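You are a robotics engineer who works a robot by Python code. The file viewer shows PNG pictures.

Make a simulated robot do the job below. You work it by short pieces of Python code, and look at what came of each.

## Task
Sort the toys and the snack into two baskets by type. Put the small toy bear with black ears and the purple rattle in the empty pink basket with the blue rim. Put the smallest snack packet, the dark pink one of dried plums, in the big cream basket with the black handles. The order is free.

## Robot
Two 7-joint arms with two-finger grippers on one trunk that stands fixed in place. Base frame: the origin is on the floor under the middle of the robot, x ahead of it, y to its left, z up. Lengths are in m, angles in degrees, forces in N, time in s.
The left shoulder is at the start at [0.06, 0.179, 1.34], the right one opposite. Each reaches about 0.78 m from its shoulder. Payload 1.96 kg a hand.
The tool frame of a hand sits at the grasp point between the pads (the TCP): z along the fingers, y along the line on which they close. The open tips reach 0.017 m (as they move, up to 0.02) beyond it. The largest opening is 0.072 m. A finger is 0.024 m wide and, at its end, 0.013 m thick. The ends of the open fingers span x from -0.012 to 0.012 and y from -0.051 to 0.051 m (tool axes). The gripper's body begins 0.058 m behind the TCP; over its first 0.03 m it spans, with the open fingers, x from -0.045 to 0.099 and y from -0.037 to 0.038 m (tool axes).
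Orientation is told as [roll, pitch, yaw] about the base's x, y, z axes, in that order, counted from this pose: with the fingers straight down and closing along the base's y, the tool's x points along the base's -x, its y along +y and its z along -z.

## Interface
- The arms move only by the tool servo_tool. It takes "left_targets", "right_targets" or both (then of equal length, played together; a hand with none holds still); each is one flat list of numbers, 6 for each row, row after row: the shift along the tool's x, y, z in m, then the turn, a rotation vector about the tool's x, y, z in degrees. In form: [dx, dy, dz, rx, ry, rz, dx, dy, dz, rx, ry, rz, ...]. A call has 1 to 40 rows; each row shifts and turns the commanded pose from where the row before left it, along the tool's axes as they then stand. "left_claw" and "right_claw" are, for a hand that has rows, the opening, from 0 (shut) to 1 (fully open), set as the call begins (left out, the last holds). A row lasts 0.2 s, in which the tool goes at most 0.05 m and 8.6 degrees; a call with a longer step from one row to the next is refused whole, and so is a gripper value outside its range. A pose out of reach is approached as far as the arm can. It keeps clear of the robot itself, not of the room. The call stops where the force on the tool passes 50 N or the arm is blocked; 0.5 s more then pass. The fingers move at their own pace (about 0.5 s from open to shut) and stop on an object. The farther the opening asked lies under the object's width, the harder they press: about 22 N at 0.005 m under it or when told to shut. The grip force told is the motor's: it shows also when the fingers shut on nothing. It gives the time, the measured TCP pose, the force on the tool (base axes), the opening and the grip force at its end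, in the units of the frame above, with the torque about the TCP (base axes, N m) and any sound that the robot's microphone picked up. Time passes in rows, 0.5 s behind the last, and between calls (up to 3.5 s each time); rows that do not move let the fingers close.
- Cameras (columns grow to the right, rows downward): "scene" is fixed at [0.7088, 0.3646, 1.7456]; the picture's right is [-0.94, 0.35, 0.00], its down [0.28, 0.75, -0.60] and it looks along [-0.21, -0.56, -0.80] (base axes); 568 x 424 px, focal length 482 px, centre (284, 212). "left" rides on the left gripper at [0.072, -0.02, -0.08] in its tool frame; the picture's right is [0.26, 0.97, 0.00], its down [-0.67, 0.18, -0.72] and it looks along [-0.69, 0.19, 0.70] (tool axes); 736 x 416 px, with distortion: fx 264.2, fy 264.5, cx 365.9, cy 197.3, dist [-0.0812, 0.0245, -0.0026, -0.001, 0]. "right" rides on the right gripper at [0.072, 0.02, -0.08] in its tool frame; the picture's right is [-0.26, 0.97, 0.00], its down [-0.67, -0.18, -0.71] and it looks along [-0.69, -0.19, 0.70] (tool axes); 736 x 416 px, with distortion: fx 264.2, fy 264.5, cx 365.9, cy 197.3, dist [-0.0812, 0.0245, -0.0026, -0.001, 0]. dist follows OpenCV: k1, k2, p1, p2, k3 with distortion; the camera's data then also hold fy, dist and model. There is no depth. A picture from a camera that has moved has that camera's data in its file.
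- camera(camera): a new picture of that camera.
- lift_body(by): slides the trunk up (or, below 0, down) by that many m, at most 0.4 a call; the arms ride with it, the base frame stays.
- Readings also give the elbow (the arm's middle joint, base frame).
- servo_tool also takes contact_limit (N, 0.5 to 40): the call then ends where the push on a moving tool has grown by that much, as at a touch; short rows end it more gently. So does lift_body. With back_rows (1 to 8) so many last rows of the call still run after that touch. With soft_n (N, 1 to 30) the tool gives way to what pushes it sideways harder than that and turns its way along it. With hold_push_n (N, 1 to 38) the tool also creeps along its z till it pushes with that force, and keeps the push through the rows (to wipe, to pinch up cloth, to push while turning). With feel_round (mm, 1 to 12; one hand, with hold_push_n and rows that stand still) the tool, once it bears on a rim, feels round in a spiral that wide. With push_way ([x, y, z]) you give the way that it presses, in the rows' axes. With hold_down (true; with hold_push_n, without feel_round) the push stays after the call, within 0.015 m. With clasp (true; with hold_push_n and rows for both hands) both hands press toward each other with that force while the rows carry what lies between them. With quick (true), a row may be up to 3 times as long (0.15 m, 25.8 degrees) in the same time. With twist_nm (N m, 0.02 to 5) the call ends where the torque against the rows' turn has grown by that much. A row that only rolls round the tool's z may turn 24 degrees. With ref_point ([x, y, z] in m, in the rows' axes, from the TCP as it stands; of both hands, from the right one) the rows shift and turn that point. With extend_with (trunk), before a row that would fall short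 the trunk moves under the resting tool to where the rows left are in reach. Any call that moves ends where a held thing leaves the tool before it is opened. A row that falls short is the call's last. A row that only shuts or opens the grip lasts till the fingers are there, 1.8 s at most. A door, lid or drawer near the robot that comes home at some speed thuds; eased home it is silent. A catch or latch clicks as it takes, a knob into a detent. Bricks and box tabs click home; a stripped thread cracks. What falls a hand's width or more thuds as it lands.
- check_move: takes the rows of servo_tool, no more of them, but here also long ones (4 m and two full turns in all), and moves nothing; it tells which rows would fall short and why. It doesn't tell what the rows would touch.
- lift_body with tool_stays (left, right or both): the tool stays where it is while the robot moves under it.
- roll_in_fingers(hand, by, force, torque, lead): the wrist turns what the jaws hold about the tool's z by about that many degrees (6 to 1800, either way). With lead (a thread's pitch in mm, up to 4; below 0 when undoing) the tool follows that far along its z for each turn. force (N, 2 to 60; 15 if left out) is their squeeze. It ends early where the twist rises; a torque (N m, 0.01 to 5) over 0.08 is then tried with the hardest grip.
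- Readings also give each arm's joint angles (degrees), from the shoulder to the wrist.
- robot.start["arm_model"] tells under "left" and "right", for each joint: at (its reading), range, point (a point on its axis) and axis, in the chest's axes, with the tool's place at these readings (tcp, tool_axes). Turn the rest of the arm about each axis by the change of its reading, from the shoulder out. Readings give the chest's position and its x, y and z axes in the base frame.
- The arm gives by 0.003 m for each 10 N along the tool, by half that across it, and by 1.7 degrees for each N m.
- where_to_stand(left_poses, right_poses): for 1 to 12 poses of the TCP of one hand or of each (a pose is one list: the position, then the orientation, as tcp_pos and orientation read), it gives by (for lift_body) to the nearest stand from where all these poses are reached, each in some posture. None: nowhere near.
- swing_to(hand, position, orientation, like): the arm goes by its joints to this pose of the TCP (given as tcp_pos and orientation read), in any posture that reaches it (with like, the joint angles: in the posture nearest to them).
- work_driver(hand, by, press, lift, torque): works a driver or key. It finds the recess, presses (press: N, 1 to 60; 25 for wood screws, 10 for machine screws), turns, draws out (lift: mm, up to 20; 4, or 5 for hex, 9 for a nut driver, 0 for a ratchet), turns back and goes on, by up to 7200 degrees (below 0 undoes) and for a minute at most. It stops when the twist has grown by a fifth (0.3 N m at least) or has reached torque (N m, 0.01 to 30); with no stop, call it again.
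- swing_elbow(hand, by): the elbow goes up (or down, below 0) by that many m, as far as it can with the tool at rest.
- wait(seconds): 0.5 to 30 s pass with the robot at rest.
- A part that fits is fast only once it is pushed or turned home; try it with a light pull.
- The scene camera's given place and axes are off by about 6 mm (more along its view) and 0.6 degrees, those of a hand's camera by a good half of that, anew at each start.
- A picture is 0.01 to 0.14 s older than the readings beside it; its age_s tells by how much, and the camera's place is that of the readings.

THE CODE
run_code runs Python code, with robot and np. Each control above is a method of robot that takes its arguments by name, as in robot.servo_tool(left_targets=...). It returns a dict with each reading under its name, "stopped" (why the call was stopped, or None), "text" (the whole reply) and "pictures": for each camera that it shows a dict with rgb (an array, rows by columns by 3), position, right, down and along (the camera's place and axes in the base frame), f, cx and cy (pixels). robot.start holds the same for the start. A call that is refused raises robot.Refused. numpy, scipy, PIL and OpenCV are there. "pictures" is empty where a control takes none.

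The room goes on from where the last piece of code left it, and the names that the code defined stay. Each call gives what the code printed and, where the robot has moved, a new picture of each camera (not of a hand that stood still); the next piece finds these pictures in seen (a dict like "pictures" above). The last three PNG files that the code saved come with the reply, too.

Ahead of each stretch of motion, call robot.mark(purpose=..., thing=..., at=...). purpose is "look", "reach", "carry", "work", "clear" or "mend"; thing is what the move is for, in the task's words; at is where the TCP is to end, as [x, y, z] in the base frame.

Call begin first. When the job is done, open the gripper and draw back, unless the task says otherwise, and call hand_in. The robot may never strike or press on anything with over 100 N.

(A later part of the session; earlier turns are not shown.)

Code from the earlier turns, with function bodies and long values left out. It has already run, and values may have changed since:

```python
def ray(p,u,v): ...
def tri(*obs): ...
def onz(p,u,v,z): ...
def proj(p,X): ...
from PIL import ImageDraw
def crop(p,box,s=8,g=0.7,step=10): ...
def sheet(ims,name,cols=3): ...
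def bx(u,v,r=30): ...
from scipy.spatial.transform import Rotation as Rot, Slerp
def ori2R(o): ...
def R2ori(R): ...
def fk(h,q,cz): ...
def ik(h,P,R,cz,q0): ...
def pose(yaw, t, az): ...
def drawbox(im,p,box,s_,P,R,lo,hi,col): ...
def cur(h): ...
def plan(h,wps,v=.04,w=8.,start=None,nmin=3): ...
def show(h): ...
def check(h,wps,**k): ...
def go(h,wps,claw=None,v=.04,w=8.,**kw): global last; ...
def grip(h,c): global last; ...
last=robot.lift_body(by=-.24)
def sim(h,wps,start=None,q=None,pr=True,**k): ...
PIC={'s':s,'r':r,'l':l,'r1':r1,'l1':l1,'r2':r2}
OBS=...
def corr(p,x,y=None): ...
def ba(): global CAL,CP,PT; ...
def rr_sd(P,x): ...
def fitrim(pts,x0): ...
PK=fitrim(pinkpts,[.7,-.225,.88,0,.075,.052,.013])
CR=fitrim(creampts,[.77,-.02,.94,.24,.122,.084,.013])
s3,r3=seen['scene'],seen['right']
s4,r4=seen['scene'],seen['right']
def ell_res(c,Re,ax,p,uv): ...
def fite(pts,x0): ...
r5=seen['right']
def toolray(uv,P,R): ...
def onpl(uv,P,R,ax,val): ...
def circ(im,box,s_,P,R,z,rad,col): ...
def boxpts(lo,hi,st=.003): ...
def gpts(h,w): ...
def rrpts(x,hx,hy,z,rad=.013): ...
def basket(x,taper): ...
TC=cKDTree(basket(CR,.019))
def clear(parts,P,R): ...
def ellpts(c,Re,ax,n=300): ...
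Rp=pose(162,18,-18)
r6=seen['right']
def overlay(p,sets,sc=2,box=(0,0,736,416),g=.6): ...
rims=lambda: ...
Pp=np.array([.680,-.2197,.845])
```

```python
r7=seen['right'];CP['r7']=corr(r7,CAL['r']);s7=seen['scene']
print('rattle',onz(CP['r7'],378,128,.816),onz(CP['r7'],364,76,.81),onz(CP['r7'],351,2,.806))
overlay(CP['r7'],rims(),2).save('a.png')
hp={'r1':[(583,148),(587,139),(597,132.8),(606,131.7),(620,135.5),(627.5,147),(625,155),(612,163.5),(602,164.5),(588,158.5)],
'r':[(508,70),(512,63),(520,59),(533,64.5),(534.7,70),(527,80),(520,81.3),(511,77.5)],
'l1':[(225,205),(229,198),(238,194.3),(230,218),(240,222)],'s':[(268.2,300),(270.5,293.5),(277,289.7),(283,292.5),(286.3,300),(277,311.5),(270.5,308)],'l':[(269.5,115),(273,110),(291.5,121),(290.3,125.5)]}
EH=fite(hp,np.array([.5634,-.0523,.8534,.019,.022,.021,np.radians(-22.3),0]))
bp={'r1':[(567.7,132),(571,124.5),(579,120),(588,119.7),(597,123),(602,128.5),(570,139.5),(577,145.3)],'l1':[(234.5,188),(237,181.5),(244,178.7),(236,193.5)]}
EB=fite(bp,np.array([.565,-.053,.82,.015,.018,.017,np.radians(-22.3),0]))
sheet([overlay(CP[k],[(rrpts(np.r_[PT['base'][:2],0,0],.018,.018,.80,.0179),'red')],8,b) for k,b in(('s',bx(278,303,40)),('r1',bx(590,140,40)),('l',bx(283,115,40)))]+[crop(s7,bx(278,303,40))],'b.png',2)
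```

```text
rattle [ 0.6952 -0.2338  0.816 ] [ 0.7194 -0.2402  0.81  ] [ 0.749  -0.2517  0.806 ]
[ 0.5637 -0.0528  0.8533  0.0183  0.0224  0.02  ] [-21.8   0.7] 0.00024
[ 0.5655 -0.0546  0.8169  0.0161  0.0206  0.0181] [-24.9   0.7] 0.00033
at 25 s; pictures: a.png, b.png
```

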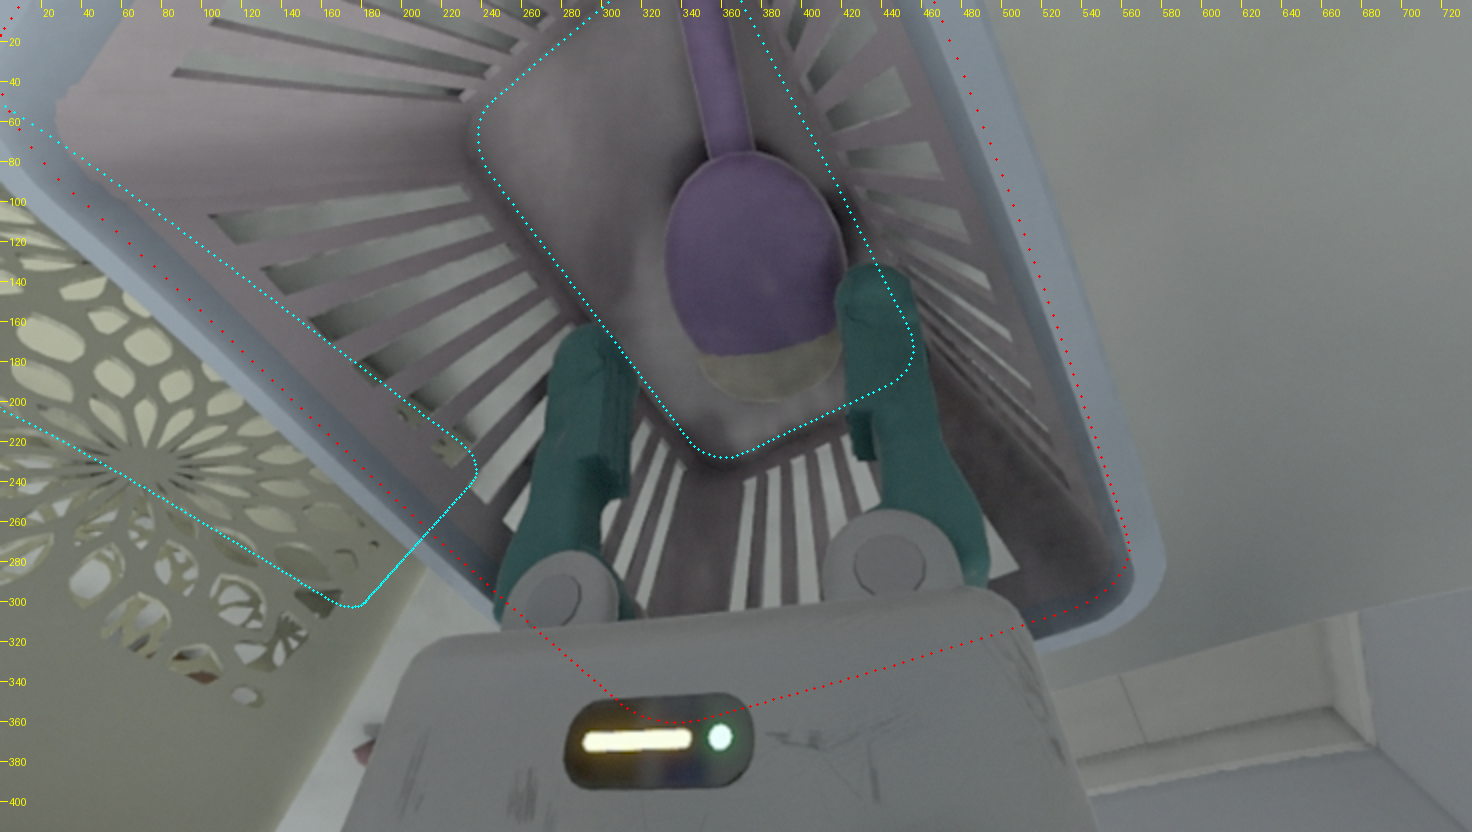

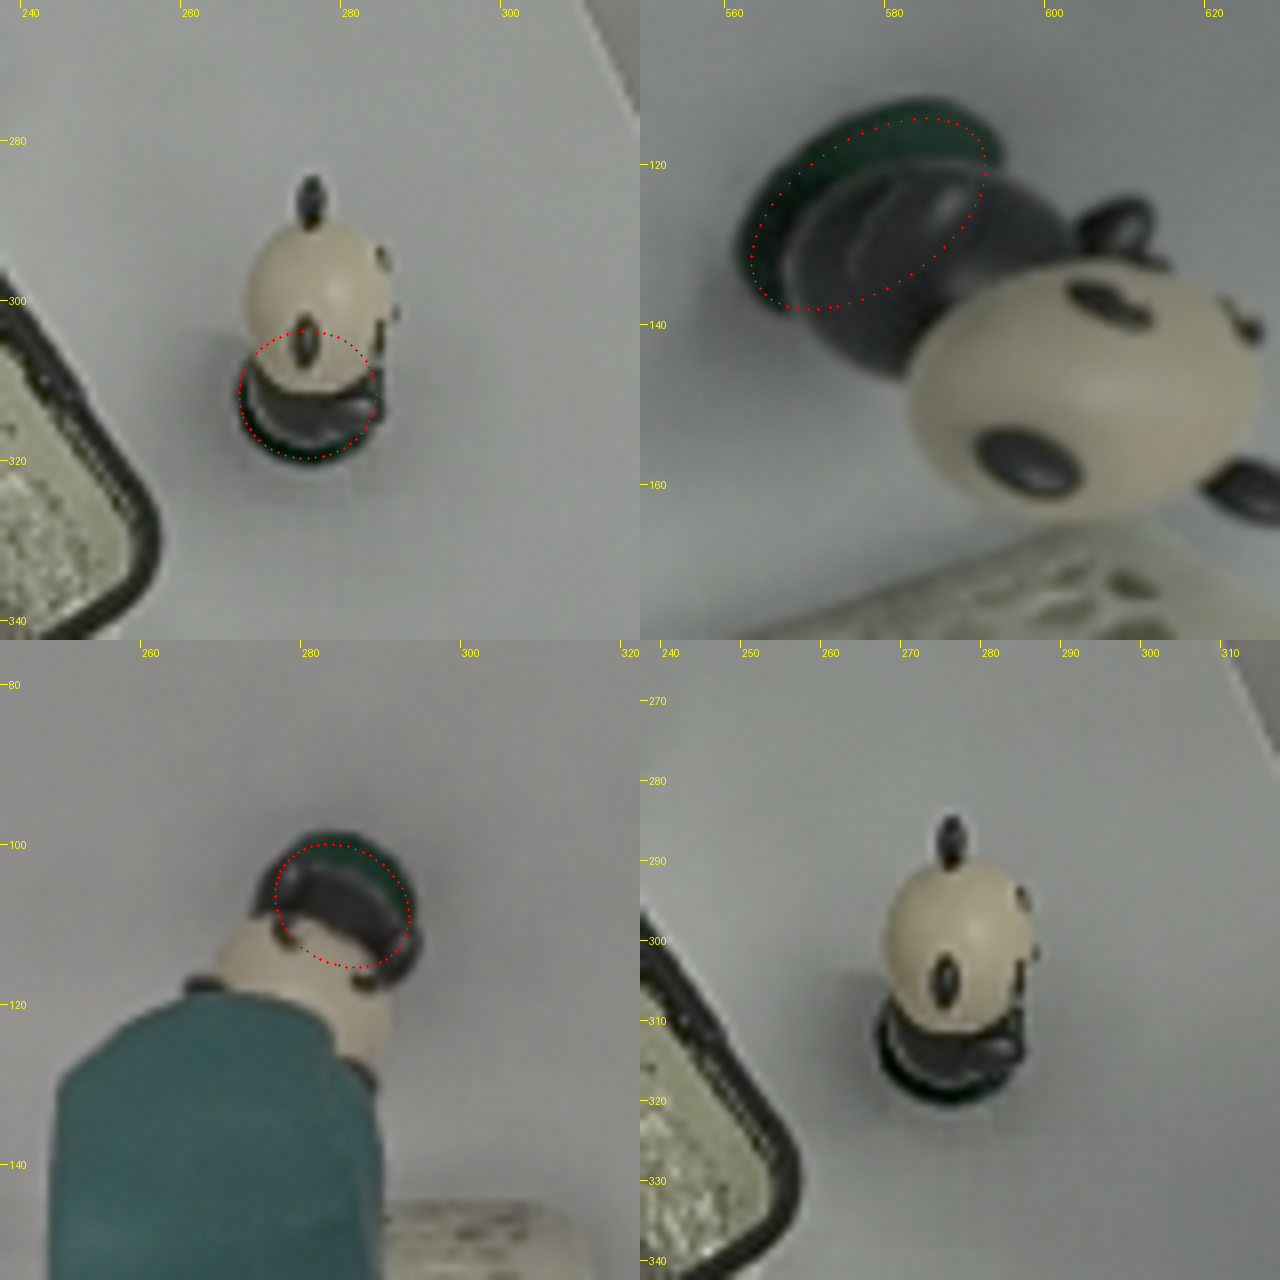

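```python
Hc=EH[:3].copy();Rb=pose(159,38,-21);Gb=Hc-Rb@[.003,0,.006];preb=Gb-.075*Rb[:,2];print(Gb,preb)
w1=[([.672,-.219,.89],pose(162,19,-18)),([.655,-.215,.925],pose(162,22,-18))]
w2=[([.575,-.165,.945],pose(161,30,-19)),([.525,-.075,.93],pose(159.5,36,-20.5)),(preb,Rb)]
Rq=pose(176,38,-4);Q=np.array([.739,-.218,.857])-Rq@[.003,0,.006]
w3=[(Gb+[-.005,-.003,.05],Rb),([.58,-.17,.965],pose(167,38,-13)),([.66,-.218,.975],Rq),(Q+[0,0,.105],Rq)]
check('right',w1+w2+[(Gb,Rb)]+w3+[(Q,Rq)])
rows,PP,RR=plan('right',w1+w2);pt=gpts('right',.072)
print([float(min(clear(pt if P[2]>.92 else gpts('right',.05),P,R).values())) for P,R in zip(PP,RR)])
print(clear(gpts('right',.054),Q,Rq))
sim('right',w1+w2+[(Gb,Rb)]);
```

```text
[ 0.55806876 -0.05059126  0.85614886] [ 0.51496105 -0.03404376  0.91524966]
24 every row is in reach
[2.7, 4.7, 8.7, 20.5, 28.1, 40.2, 57.4, 68.8, 75.4, 78.2, 85.1]
{'fing': np.float64(1.5), 'white': np.float64(11.2), 'motor': np.float64(23.5), 'wrist': np.float64(33.8), 'cam': np.float64(68.3)}
[ 0.68  -0.219  0.847] [  11.   77.   24.   41.  -35.   49. -151.] 0.0 0.0
[ 0.679 -0.219  0.862] [  12.   74.   24.   45.  -35.   49. -150.] 0.0 0.0
[ 0.671 -0.219  0.892] [  13.   67.   24.   53.  -35.   47. -148.] 0.0 0.0
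[ 0.654 -0.215  0.926] [  15.   57.   23.   66.  -36.   42. -143.] 0.0 0.0
[ 0.623 -0.2    0.938] [  13.   47.   19.   82.  -39.   34. -135.] 0.0 0.0
[ 0.587 -0.176  0.944] [   7.   38.   14.   96.  -44.   26. -122.] 0.0 0.0
[ 0.562 -0.149  0.944] [  -3.   33.    7.  104.  -51.   22. -108.] 0.0 0.0
[ 0.542 -0.115  0.939] [-14.  31.   1. 109. -60.  21. -92.] 0.0 0.0
[ 0.526 -0.079  0.931] [-23.  32.  -3. 111. -68.  23. -77.] 0.0 0.0
[ 0.516 -0.038  0.92 ] [-31.  35.  -4. 110. -72.  27. -68.] 0.0 0.0
[ 0.522 -0.035  0.898] [-32.  39.  -5. 107. -75.  26. -63.] 0.0 0.0
[ 0.543 -0.042  0.872] [-31.  46.  -7. 102. -77.  23. -61.] 0.0 0.0
[ 0.558 -0.051  0.856] [-29.  50.  -7.  98. -78.  22. -61.] 0.0 0.0
at 25 s; pictures: scene
```

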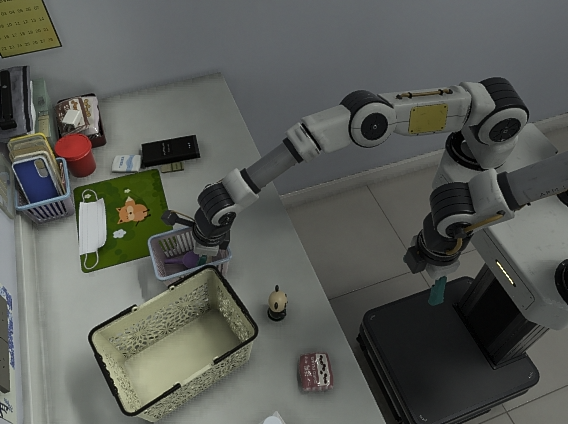

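```python
preb=Gb+[-.012,.002,.062]
w2=[([.592,-.165,.945],pose(161,29,-19)),([.555,-.09,.938],pose(159.5,36,-20.5)),(preb,Rb)]
o=check('right',w1+w2+[(Gb,Rb)])
rows,PP,RR=plan('right',w2,start=(np.array(w1[-1][0]),w1[-1][1]));print([float(min(clear(pt,P,R).values())) for P,R in zip(PP,RR)])
if 'every row' in o['text']:
    robot.mark(purpose='clear',thing='purple rattle',at=w1[-1][0])
    go('right',w1,v=.03)
    robot.mark(purpose='reach',thing='small toy bear with black ears',at=Gb.tolist())
    go('right',w2,claw=1,v=.03)
```

```text
10 every row is in reach
[19.5, 25.5, 23.3, 33.2, 44.1, 49.0, 51.4, 53.5]
{'stopped': None, 'clock': 25.8, 'tcp_pos': [0.6548, -0.216, 0.9277], 'orientation': [0.0, 22.0, 162.0], 'contact_force': [-0.3, -0.1, -0.8], 'moment': [0.0, -0.01, -0.01], 'width': 0.0506, 'gripper_force': 0.0, 'joint angles': [15.0, 55.7, 22.9, 67.1, -36.1, 42.2, -143.8], 'elbow': [0.295, -0.2273, 1.2254], 'chest position': [0.003, -0.0006, 1.1004]}
err [-0.0002 -0.001   0.0027] 0.0
{'stopped': None, 'clock': 28.2, 'tcp_pos': [0.5454, -0.047, 0.9209], 'orientation': [-0.4, 38.3, 158.6], 'contact_force': [-1.0, 0.1, 0.2], 'moment': [0.0, -0.01, 0.03], 'width': 0.0716, 'gripper_force': 0.1, 'joint angles': [-29.2, 37.5, -5.3, 104.3, -67.6, 25.3, -73.6], 'elbow': [0.2306, -0.0859, 1.292], 'chest position': [0.0015, -0.0004, 1.1005]}
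err [-0.0007  0.0016  0.0028] 0.46
at 28 s; pictures: scene, right
```

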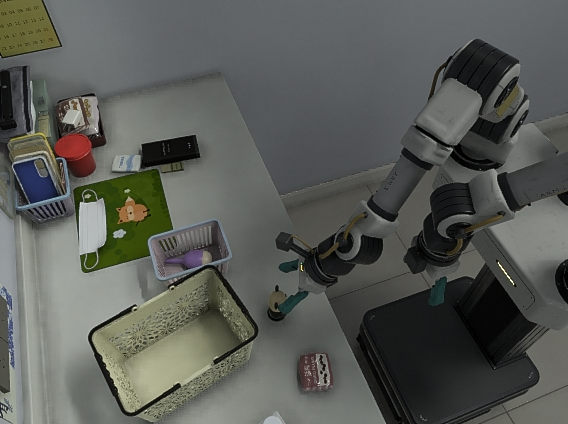

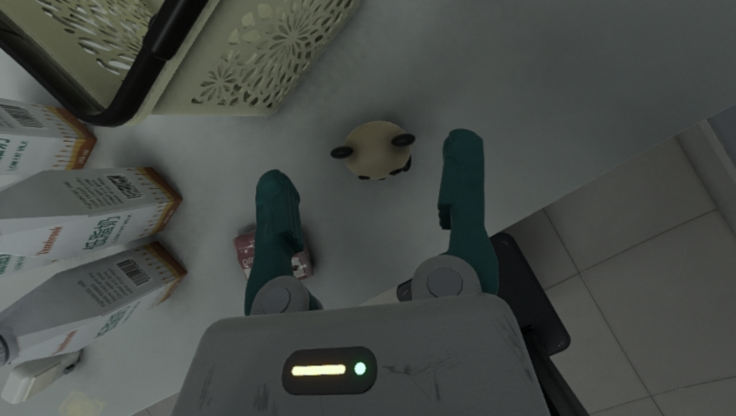

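```python
r8=seen['right'];s8=seen['scene'];CP['r8']=corr(r8,CAL['r'])
print([proj(CP['r8'],PT[k]).round(1) for k in('ear1','ear2','head')])
sheet([crop(r8,(315,105,435,195),7,.6),overlay(CP['r8'],rims(),2,(0,0,420,300))],'a.png',2)
```

```text
[array([400.3, 139.7]), array([339.1, 152.1]), array([373.2, 151.5])]
at 28 s; pictures: a.png
```

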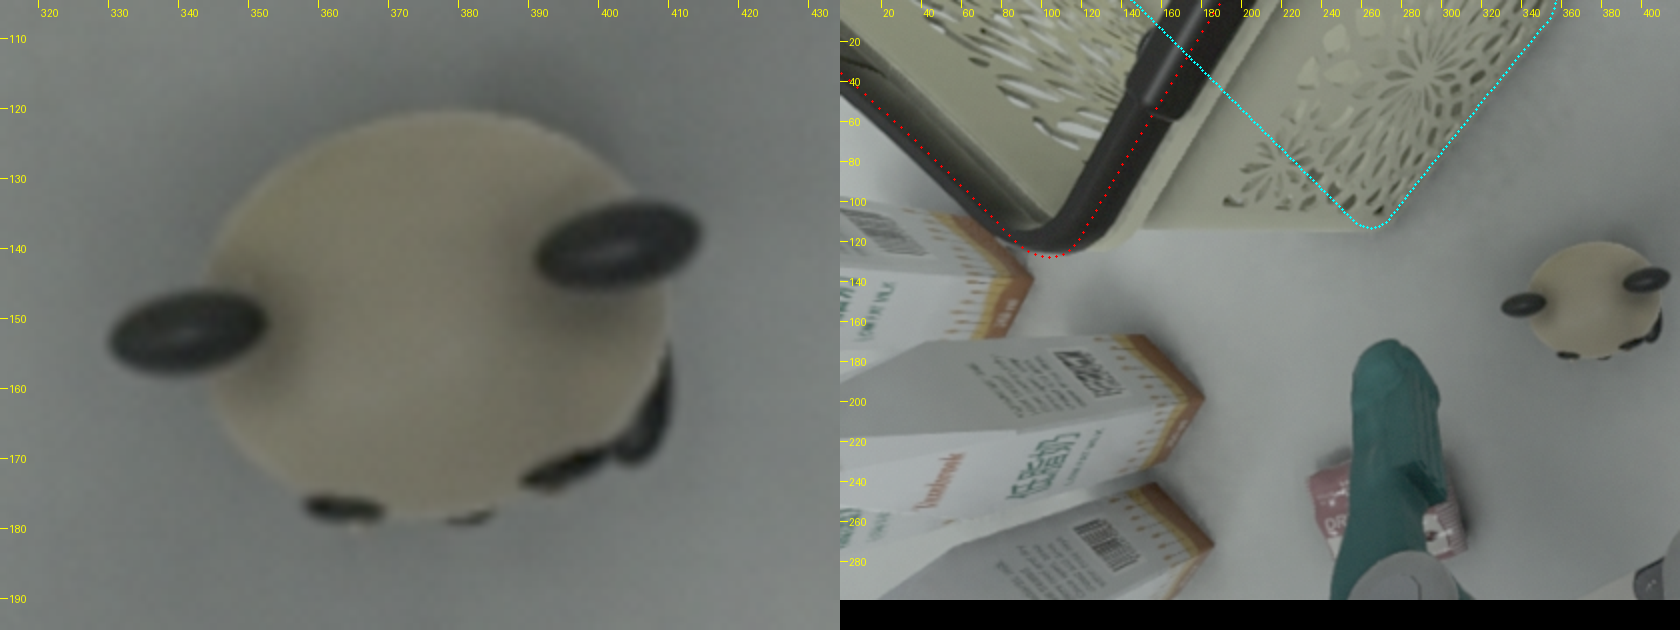

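```python
PIC['r8']=r8;PIC['r4']=r4
OBS['ear1']['r8']=(402.7,139.6);OBS['ear2']['r8']=(341.4,152);OBS['head']['r8']=(376.5,149.6)
old=dict(CP);ba()
for k,p in dict(r3=r3,r5=r5,r6=r6,r7=r7).items():CP[k]=corr(p,CAL['r'])
hp['r8']=[(345,140),(352,130),(364,122.5),(378,120),(392,122.8),(403,131),(409.8,150),(346,164),(354,172.5),(374,179)]
EH=fite(hp,EH)
Hc=EH[:3].copy();Gb=Hc-Rb@[.003,0,.006];print(Gb)
robot.mark(purpose='reach',thing='small toy bear with black ears',at=Gb.tolist())
go('right',[(Gb,Rb)],v=.02,contact_limit=4);
```

```text
cost 17.144668012506745 68
{'s': array([ 0.0014, -0.0011,  0.0107, -0.0064,  0.0027,  0.0012]), 'r': array([ 0.0009, -0.0027, -0.0039, -0.0004, -0.0009, -0.0049]), 'l': array([-0.0009,  0.0007, -0.0021, -0.0013,  0.0009,  0.0039])}
[[ 0.0001  0.0001  0.     -0.0003 -0.     -0.0004]
 [ 0.0003  0.0004  0.0003 -0.0006  0.0023  0.0002]
 [ 0.0002 -0.0003  0.0001  0.0002  0.0008 -0.0013]
 [-0.0004 -0.0003 -0.0003  0.0002 -0.002   0.0008]
 [ 0.0001 -0.0001 -0.0002  0.0001 -0.0007  0.0005]
 [-0.0002  0.     -0.     -0.0001 -0.0003 -0.    ]
 [-0.     -0.      0.     -0.      0.     -0.    ]]
nose [ 0.8079 -0.4222  0.8007] [0.0015 0.0012 0.0026]
fl1 [ 0.8039 -0.4943  0.8009] [0.0016 0.0012 0.0026]
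fl2 [ 0.8429 -0.3709  0.8007] [0.0016 0.0012 0.0026]
fl3 [ 0.8985 -0.5115  0.8007] [0.0019 0.0015 0.0026]
led1 [ 0.6211 -0.5808  0.8234] [0.0013 0.0011 0.0026]
led4 [ 0.6231 -0.5599  0.8237] [0.0012 0.001  0.0026]
ear1 [ 0.5583 -0.0722  0.8711] [0.001  0.0008 0.0022]
ear2 [ 0.5726 -0.037   0.8715] [0.0011 0.0009 0.0023]
head [ 0.5632 -0.0539  0.8539] [0.0012 0.001  0.0026]
dot [0.5304 0.0993 0.8162] [0.0013 0.0012 0.0024]
ball [ 0.5104 -0.5519  0.8088] [0.0011 0.0011 0.0029]
h1 [ 0.7507 -0.105   0.9401] [0.0015 0.0012 0.0023]
base [ 0.5664 -0.0545  0.7998] [0.0018 0.0015 0.0036]
[ 0.5636 -0.0536  0.8534  0.0189  0.0225  0.0195] [-22.7   0.8] 0.0003
[ 0.55792447 -0.05142383  0.856271  ]
{'stopped': None, 'clock': 31.4, 'tcp_pos': [0.5583, -0.0508, 0.8547], 'orientation': [0.0, 37.9, 159.4], 'contact_force': [-0.2, 0.5, -0.8], 'moment': [0.02, 0.0, 0.03], 'width': 0.0716, 'gripper_force': 0.0, 'joint angles': [-32.2, 49.6, -10.7, 98.8, -75.3, 19.6, -62.3], 'elbow': [0.2569, -0.0641, 1.2475], 'chest position': [0.0016, -0.0003, 1.1005]}
err [ 0.0004  0.0006 -0.0016] 0.41
at 31 s; pictures: scene, right
```

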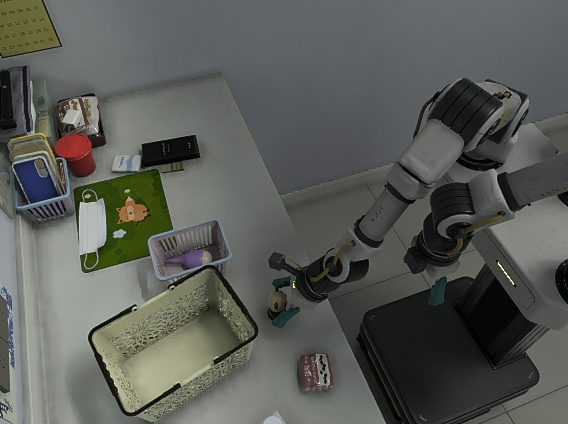

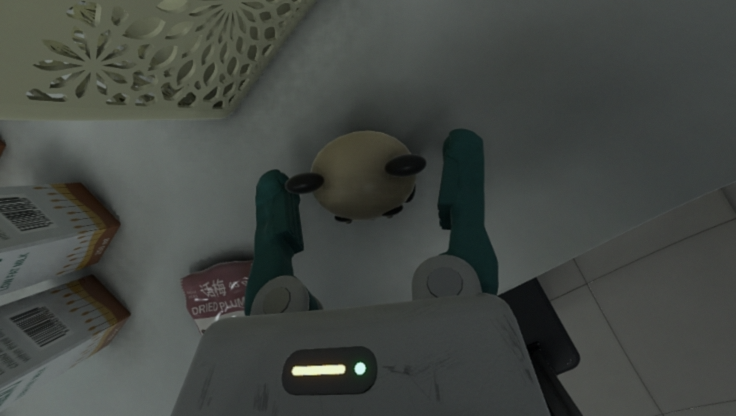

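```python
r9=seen['right'];CP['r9']=corr(r9,CAL['r'])
grip('right',.45);
```

```text
{'stopped': None, 'clock': 32.5, 'tcp_pos': [0.5575, -0.0521, 0.8557], 'orientation': [0.2, 37.6, 159.4], 'contact_force': [-0.2, 0.1, -0.1], 'mean force': [0.17, 0.11, 0.27], 'moment': [0.0, 0.02, 0.0], 'width': 0.0369, 'gripper_force': 13.9, 'joint angles': [-31.9, 49.6, -10.5, 98.7, -75.0, 19.8, -62.9], 'elbow': [0.2569, -0.0641, 1.2475], 'chest position': [0.0016, -0.0003, 1.1005]}
at 32 s; pictures: scene, right
```

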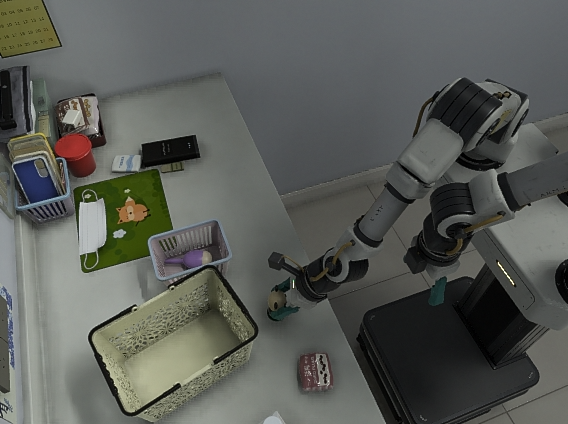

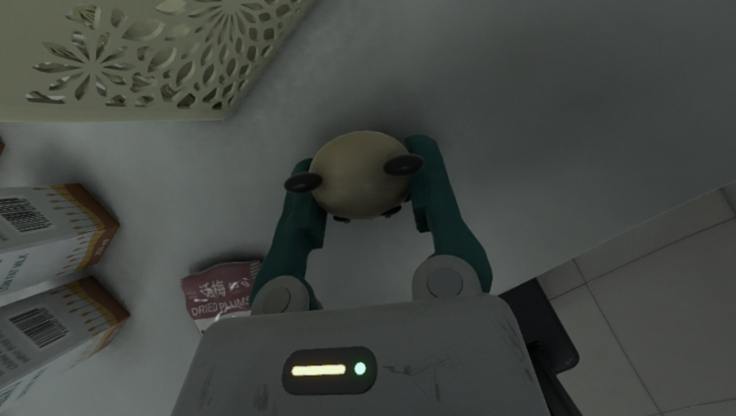

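```python
Pg,Rg=cur('right');Rz=Rot.from_euler('Z',-22.5,degrees=True).as_matrix()
bear=np.vstack([ellpts(EH[:3],Rz,EH[3:6]),ellpts(EB[:3],Rz,EB[3:6]),rrpts(np.r_[.5655,-.0545,0,0],.02,.02,.799,.0199)])
heldb={'bear':(bear-Pg)@Rg};baseT=Rg.T@(np.array([.5655,-.0545,.798])-Pg)
Rq=Rot.from_euler('Z',16,degrees=True).as_matrix()@Rg
Q=np.array([.7395,-.217,.801])-Rq@baseT;print(Q,R2ori(Rq))
w3=[(Pg+[-.003,-.008,.05],Rg),([.585,-.165,.965],pose(167,38,-13)),([.66,-.215,.975],Rq),(Q+[-.004,0,.095],Rq)]
o=check('right',w3+[(Q,Rq)])
rows,PP,RR=plan('right',w3,v=.035);pt={**gpts('right',.04),**heldb};print([float(min(clear(pt,P,R).values())) for P,R in zip(PP,RR)])
if 'every row' in o['text']:
    robot.mark(purpose='carry',thing='small toy bear with black ears',at=Q.tolist())
    go('right',w3,v=.035)
```

```text
[ 0.73114838 -0.21689807  0.8587    ] [  0.2  37.6 175.4]
13 every row is in reach
[60.2, 62.8, 62.2, 56.3, 53.7, 30.0, 27.0, 31.9, 37.6, 41.3, 34.5, 23.5]
{'stopped': None, 'clock': 35.4, 'tcp_pos': [0.7283, -0.2156, 0.9508], 'orientation': [0.1, 37.9, 175.4], 'contact_force': [-0.6, -1.0, -0.8], 'moment': [-0.01, -0.02, -0.02], 'width': 0.0369, 'gripper_force': 14.5, 'joint angles': [17.5, 64.3, 31.0, 54.2, -46.3, 32.1, -155.2], 'elbow': [0.3085, -0.2374, 1.1903], 'chest position': [0.0019, 0.0002, 1.0997]}
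err [ 0.0012  0.0013 -0.0029] 0.32
at 35 s; pictures: scene, right
```

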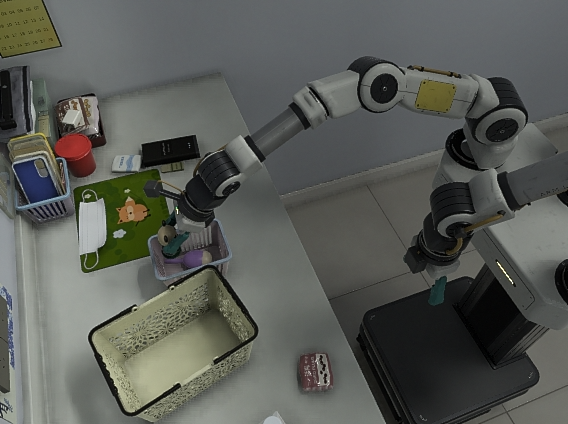

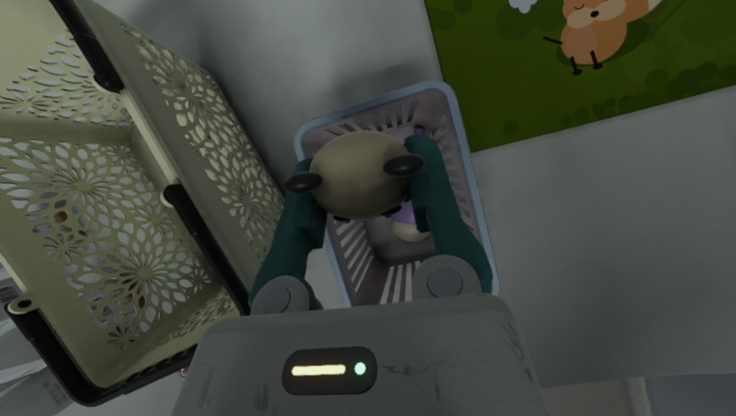

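```python
r10=seen['right'];s10=seen['scene'];CP['r10']=corr(r10,CAL['r']);CP['s8']=corr(s8,CAL['s']);CP['s10']=corr(s10,CAL['s'])
spot=rrpts(np.r_[.7395,-.216,0,0],.02,.02,.802,.0199)
sheet([overlay(CP['r10'],rims()+[(spot,'yellow')],4,(280,70,510,310)),overlay(CP['r7'],rims()+[(spot,'yellow')],4,(220,0,450,240)),
overlay(CP['s8'],rims()+[(spot,'yellow')],9,(140,205,240,295)),crop(s10,(140,200,240,295),9,.6)],'a.png',2)
print(proj(CP['r10'],PT['nose']),onz(CP['r10'],420,128,.806))
for y in(-.214,-.217,-.2195):print(y,clear({**gpts('right',.05),**heldb},np.r_[Q[0],y,Q[2]],Rq))
```

```text
[593.93351306  14.43089508] [ 0.7583 -0.2558  0.806 ]
-0.214 {'fing': np.float64(0.2), 'white': np.float64(8.3), 'motor': np.float64(21.8), 'wrist': np.float64(30.6), 'cam': np.float64(68.0), 'bear': np.float64(4.2)}
-0.217 {'fing': np.float64(3.0), 'white': np.float64(9.7), 'motor': np.float64(21.8), 'wrist': np.float64(32.3), 'cam': np.float64(67.3), 'bear': np.float64(4.1)}
-0.2195 {'fing': np.float64(5.4), 'white': np.float64(11.4), 'motor': np.float64(21.8), 'wrist': np.float64(33.8), 'cam': np.float64(66.8), 'bear': np.float64(4.1)}
at 35 s; pictures: a.png
```

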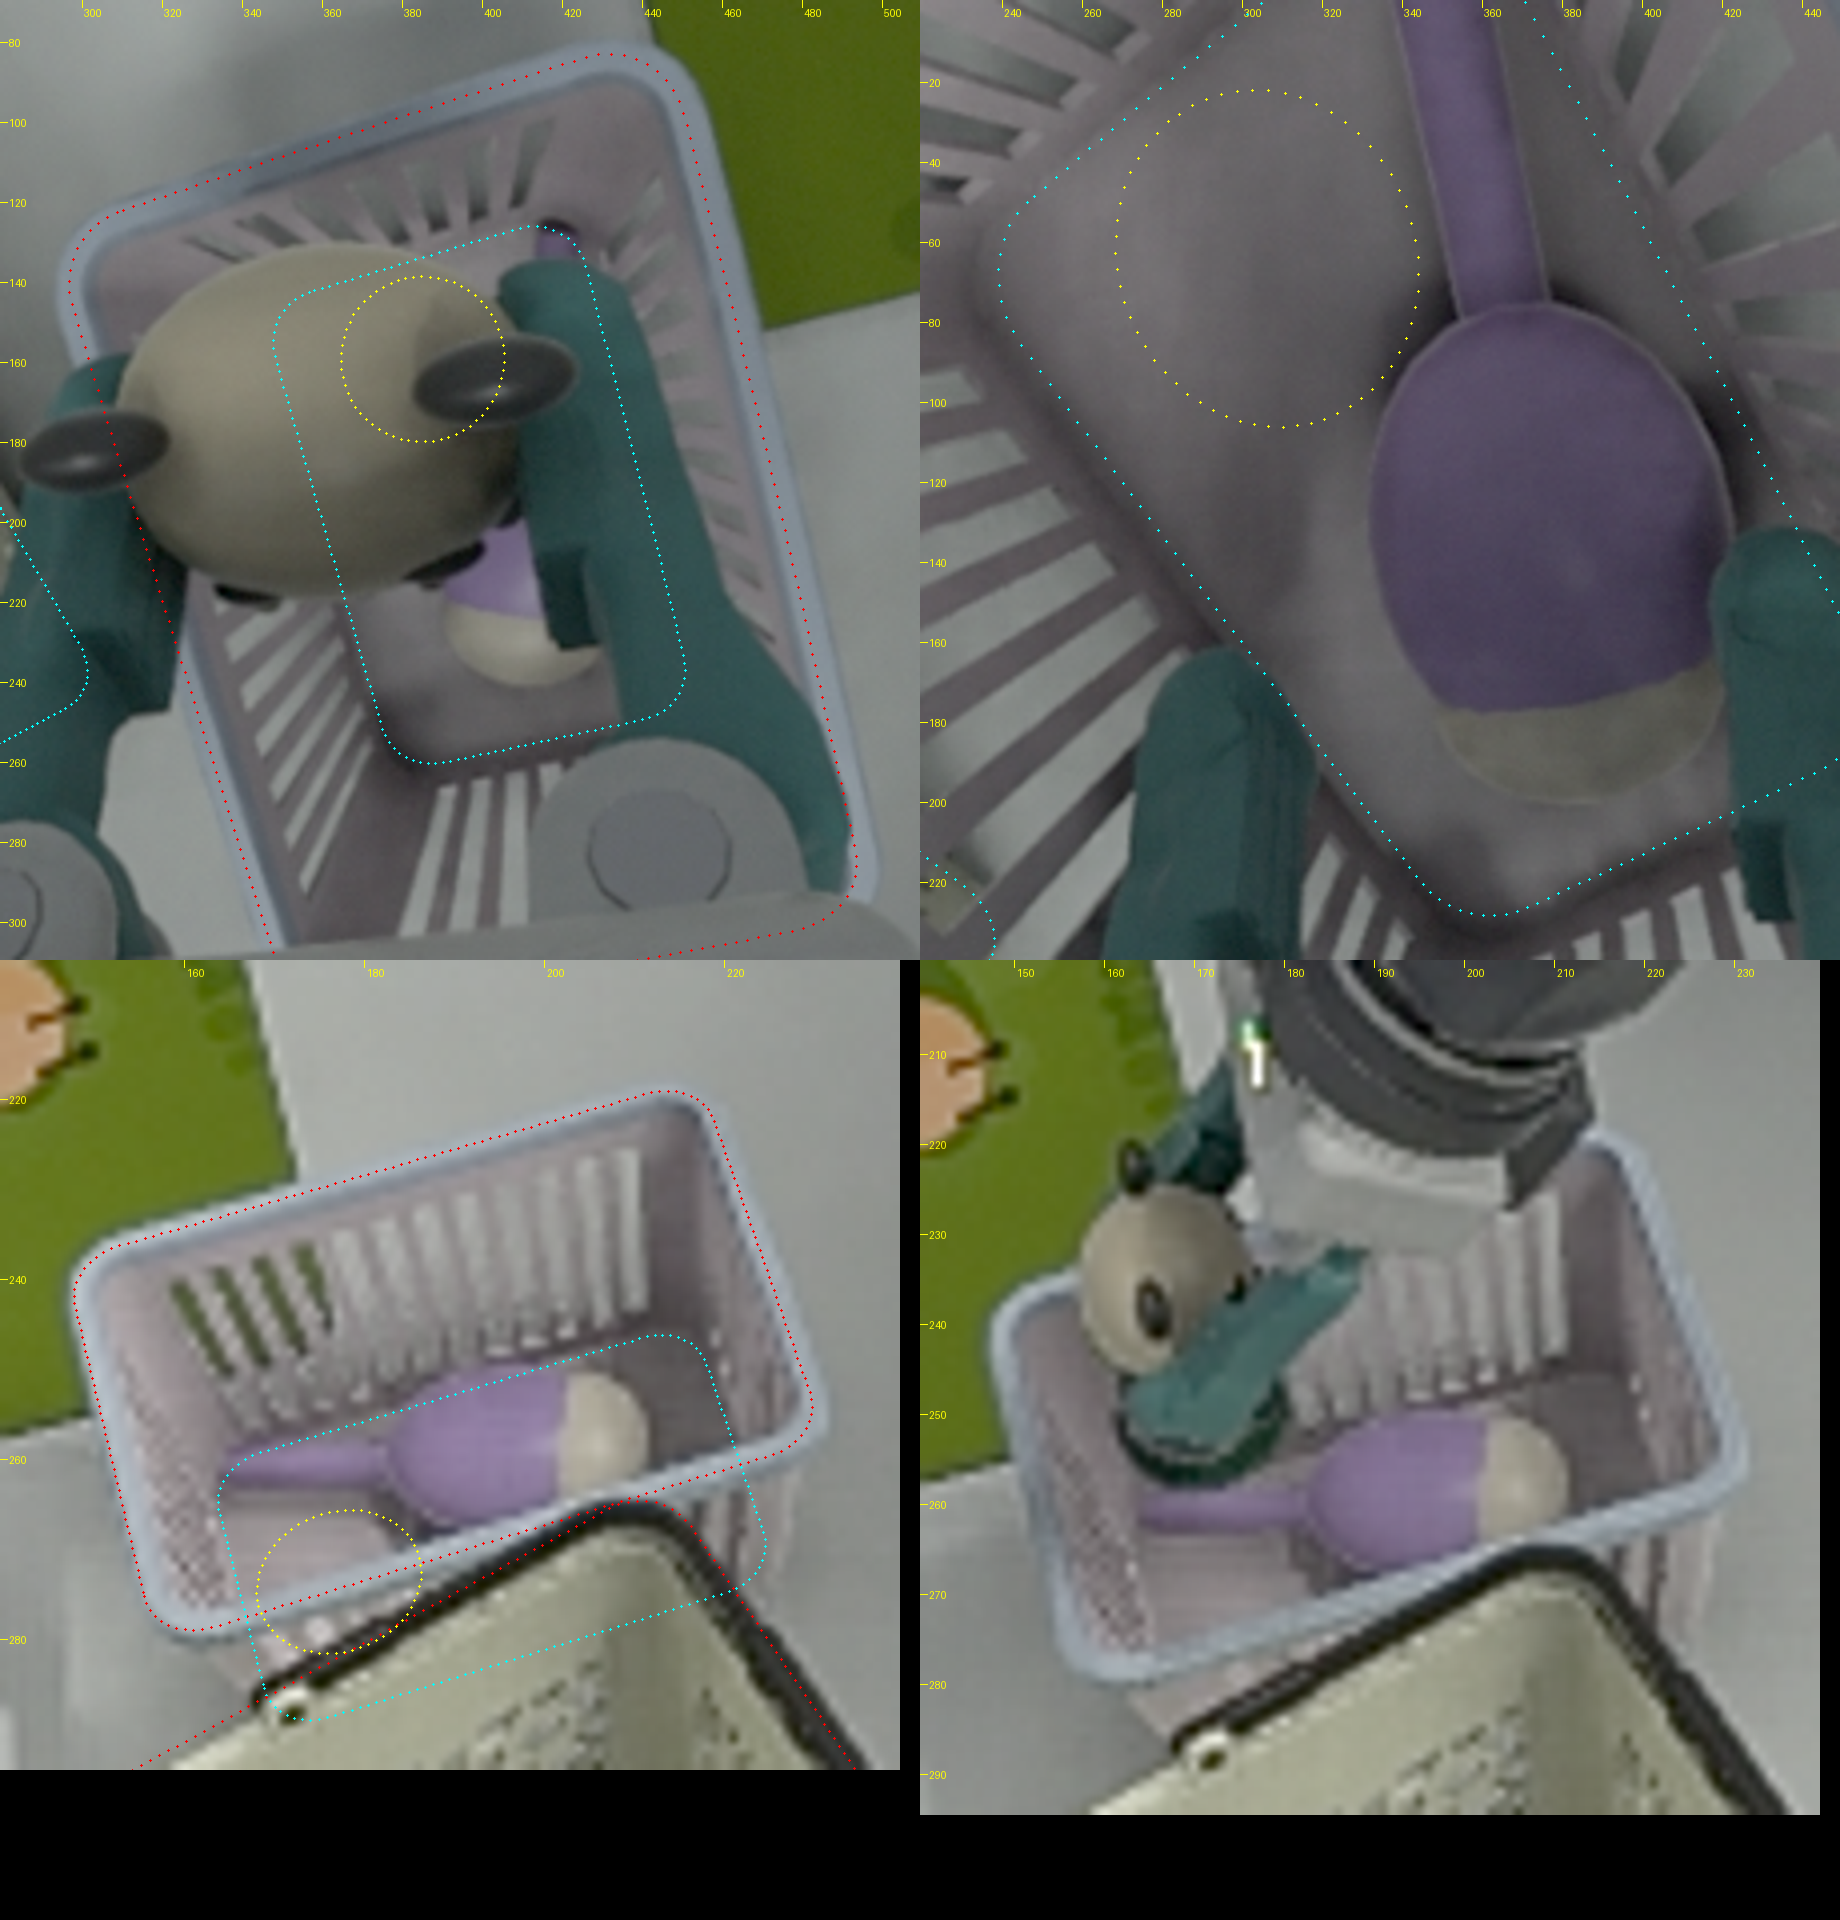

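```python
Q2=np.array([.7322,-.2172,.8565])
robot.mark(purpose='carry',thing='small toy bear with black ears',at=Q2.tolist())
go('right',[(Q2+[0,0,.04],Rq),(Q2,Rq)],v=.02,contact_limit=3);
```

```text
{'stopped': None, 'clock': 39.5, 'tcp_pos': [0.73, -0.2171, 0.8588], 'orientation': [0.1, 37.9, 175.4], 'contact_force': [1.0, -0.2, 0.2], 'moment': [-0.01, 0.0, -0.02], 'width': 0.0369, 'gripper_force': 14.4, 'joint angles': [14.3, 76.4, 26.8, 47.6, -48.6, 25.1, -153.2], 'elbow': [0.3239, -0.2308, 1.1338], 'chest position': [0.0022, 0.0002, 1.0997]}
err [-0.0022  0.0001  0.0023] 0.32
at 40 s; pictures: scene, right
```

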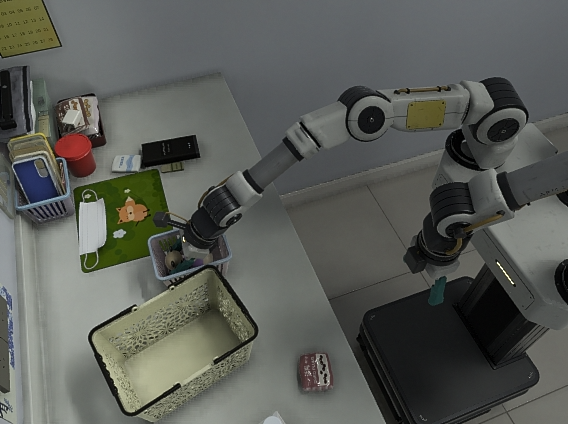

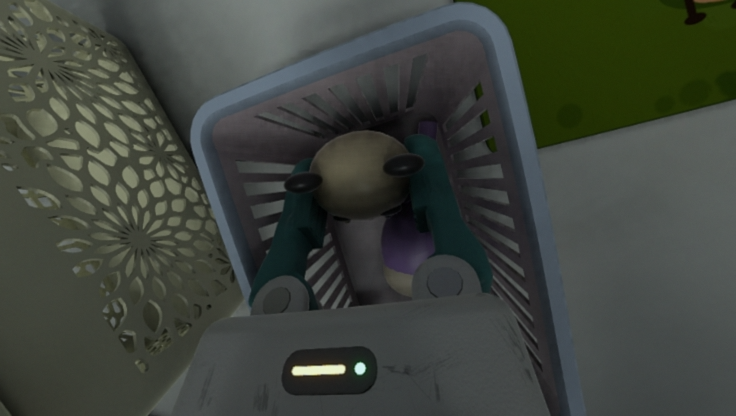

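```python
robot.mark(purpose='clear',thing='small toy bear with black ears',at=[.55,-.3,1.0])
grip('right',.72);
```

```text
{'stopped': None, 'clock': 40.3, 'tcp_pos': [0.7302, -0.2176, 0.8588], 'orientation': [0.3, 37.5, 175.6], 'contact_force': [0.6, 0.1, -0.1], 'mean force': [0.13, -0.02, -0.12], 'moment': [-0.01, 0.01, 0.01], 'width': 0.0517, 'gripper_force': 0.1, 'joint angles': [14.3, 76.8, 27.2, 46.9, -48.4, 25.8, -153.8], 'elbow': [0.3213, -0.2288, 1.1333], 'chest position': [0.002, 0.0002, 1.0997]}
at 40 s; pictures: scene, right
```

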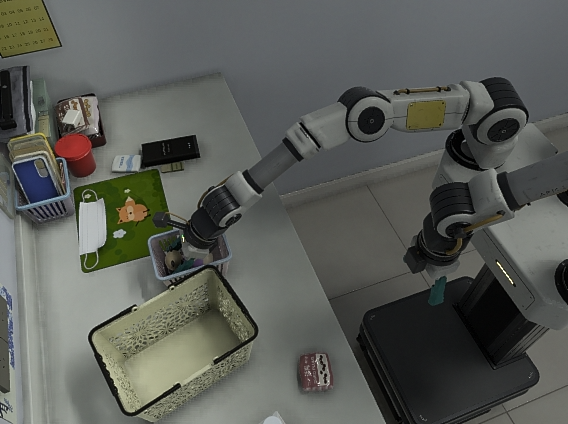

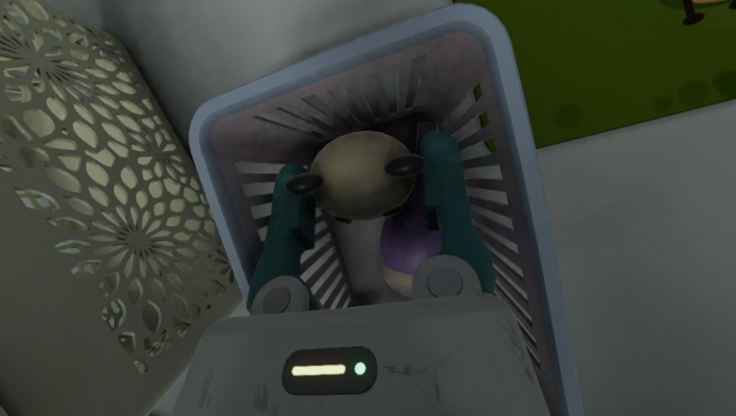

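```python
sheet([overlay(CP['r10'],rims(),3,(0,0,300,416)),overlay(CP['r6'],rims(),3,(0,0,300,416))],'a.png',2)
from scipy.optimize import minimize
pk=boxpts((-.034,-.028,-.006),(.034,.028,.006),.005)
def best(h,yaw0,gt=0,off=0,marg=.005,reach=.582):
    sh=np.array([.0603,.179 if h=='left' else -.178]);
    G=np.vstack([v[::2] for v in gpts(h,.068).values()])
    Rk=Rot.from_euler('Y',gt,degrees=True).as_matrix();K=(pk+[off,0,0])@Rk.T+[0,0,.012];A=np.vstack([G,K])
    def un(x):
        R=pose(x[2]*100,x[3]*100,x[4]*100);W=np.r_[sh+reach*np.array([np.cos(x[0]),np.sin(x[0])]),x[1]];return W+.188*R[:,2],R
    res=[]
    for a in (np.radians([-21,-19.5,-18,-16.5,-15]) if h=='left' else np.radians([11,13,15])):
      for t in (32,38,44,50):
        for az in ((-30,-20,-10,0,13) if h=='left' else (13,)):
            z=1.13;ok=None
            while z>.95:
                P,R=un([a,z,(yaw0+az)/100,t/100,az/100]);c=TC.query(A@R.T+P,distance_upper_bound=.05)[0].min()
                if c<marg:break
                ok=(P,R,z);z-=max(.001,min(c,.05)-marg)
            if ok:
                KK=K@ok[1].T+ok[0]
                if max(rr_sd(k,CR) for k in KK[::5])<-.008:res.append((round(KK[:,2].mean(),3),round(KK[:,2].min(),3),round(np.degrees(a),1),t,az,ok[0].round(4).tolist(),round(ok[2],3)))
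    res.sort();print(h,yaw0,gt,off)
    for x in res[:3]:print('  ',*x)
best('left',90);best('left',180);best('right',90);best('right',180)
```

```text
left 90 0 0
   0.88 0.857 -18.0 44 -10 [0.7424, -0.0235, 0.8891] 1.024
   0.883 0.86 -16.5 44 -20 [0.7411, -0.031, 0.8921] 1.027
   0.883 0.86 -15.0 44 -30 [0.7356, -0.0369, 0.892] 1.027
left 180 0 0
   0.877 0.848 -16.5 50 -10 [0.7602, -0.0113, 0.8852] 1.006
   0.879 0.849 -15.0 50 -30 [0.7472, -0.0436, 0.8871] 1.008
   0.879 0.849 -15.0 50 -20 [0.7578, -0.0209, 0.8863] 1.007
right 90 0 0
   0.876 0.852 15.0 44 13 [0.7497, 0.002, 0.8844] 1.02
   0.882 0.856 15.0 50 13 [0.7628, 0.005, 0.8895] 1.01
   0.886 0.864 15.0 38 13 [0.7352, -0.0013, 0.8955] 1.044
right 180 0 0
   0.874 0.846 11.0 44 13 [0.7589, -0.0376, 0.8825] 1.018
   0.874 0.846 13.0 44 13 [0.7546, -0.0177, 0.8824] 1.018
   0.874 0.846 15.0 44 13 [0.7497, 0.002, 0.8829] 1.018
at 40 s; pictures: a.png
```

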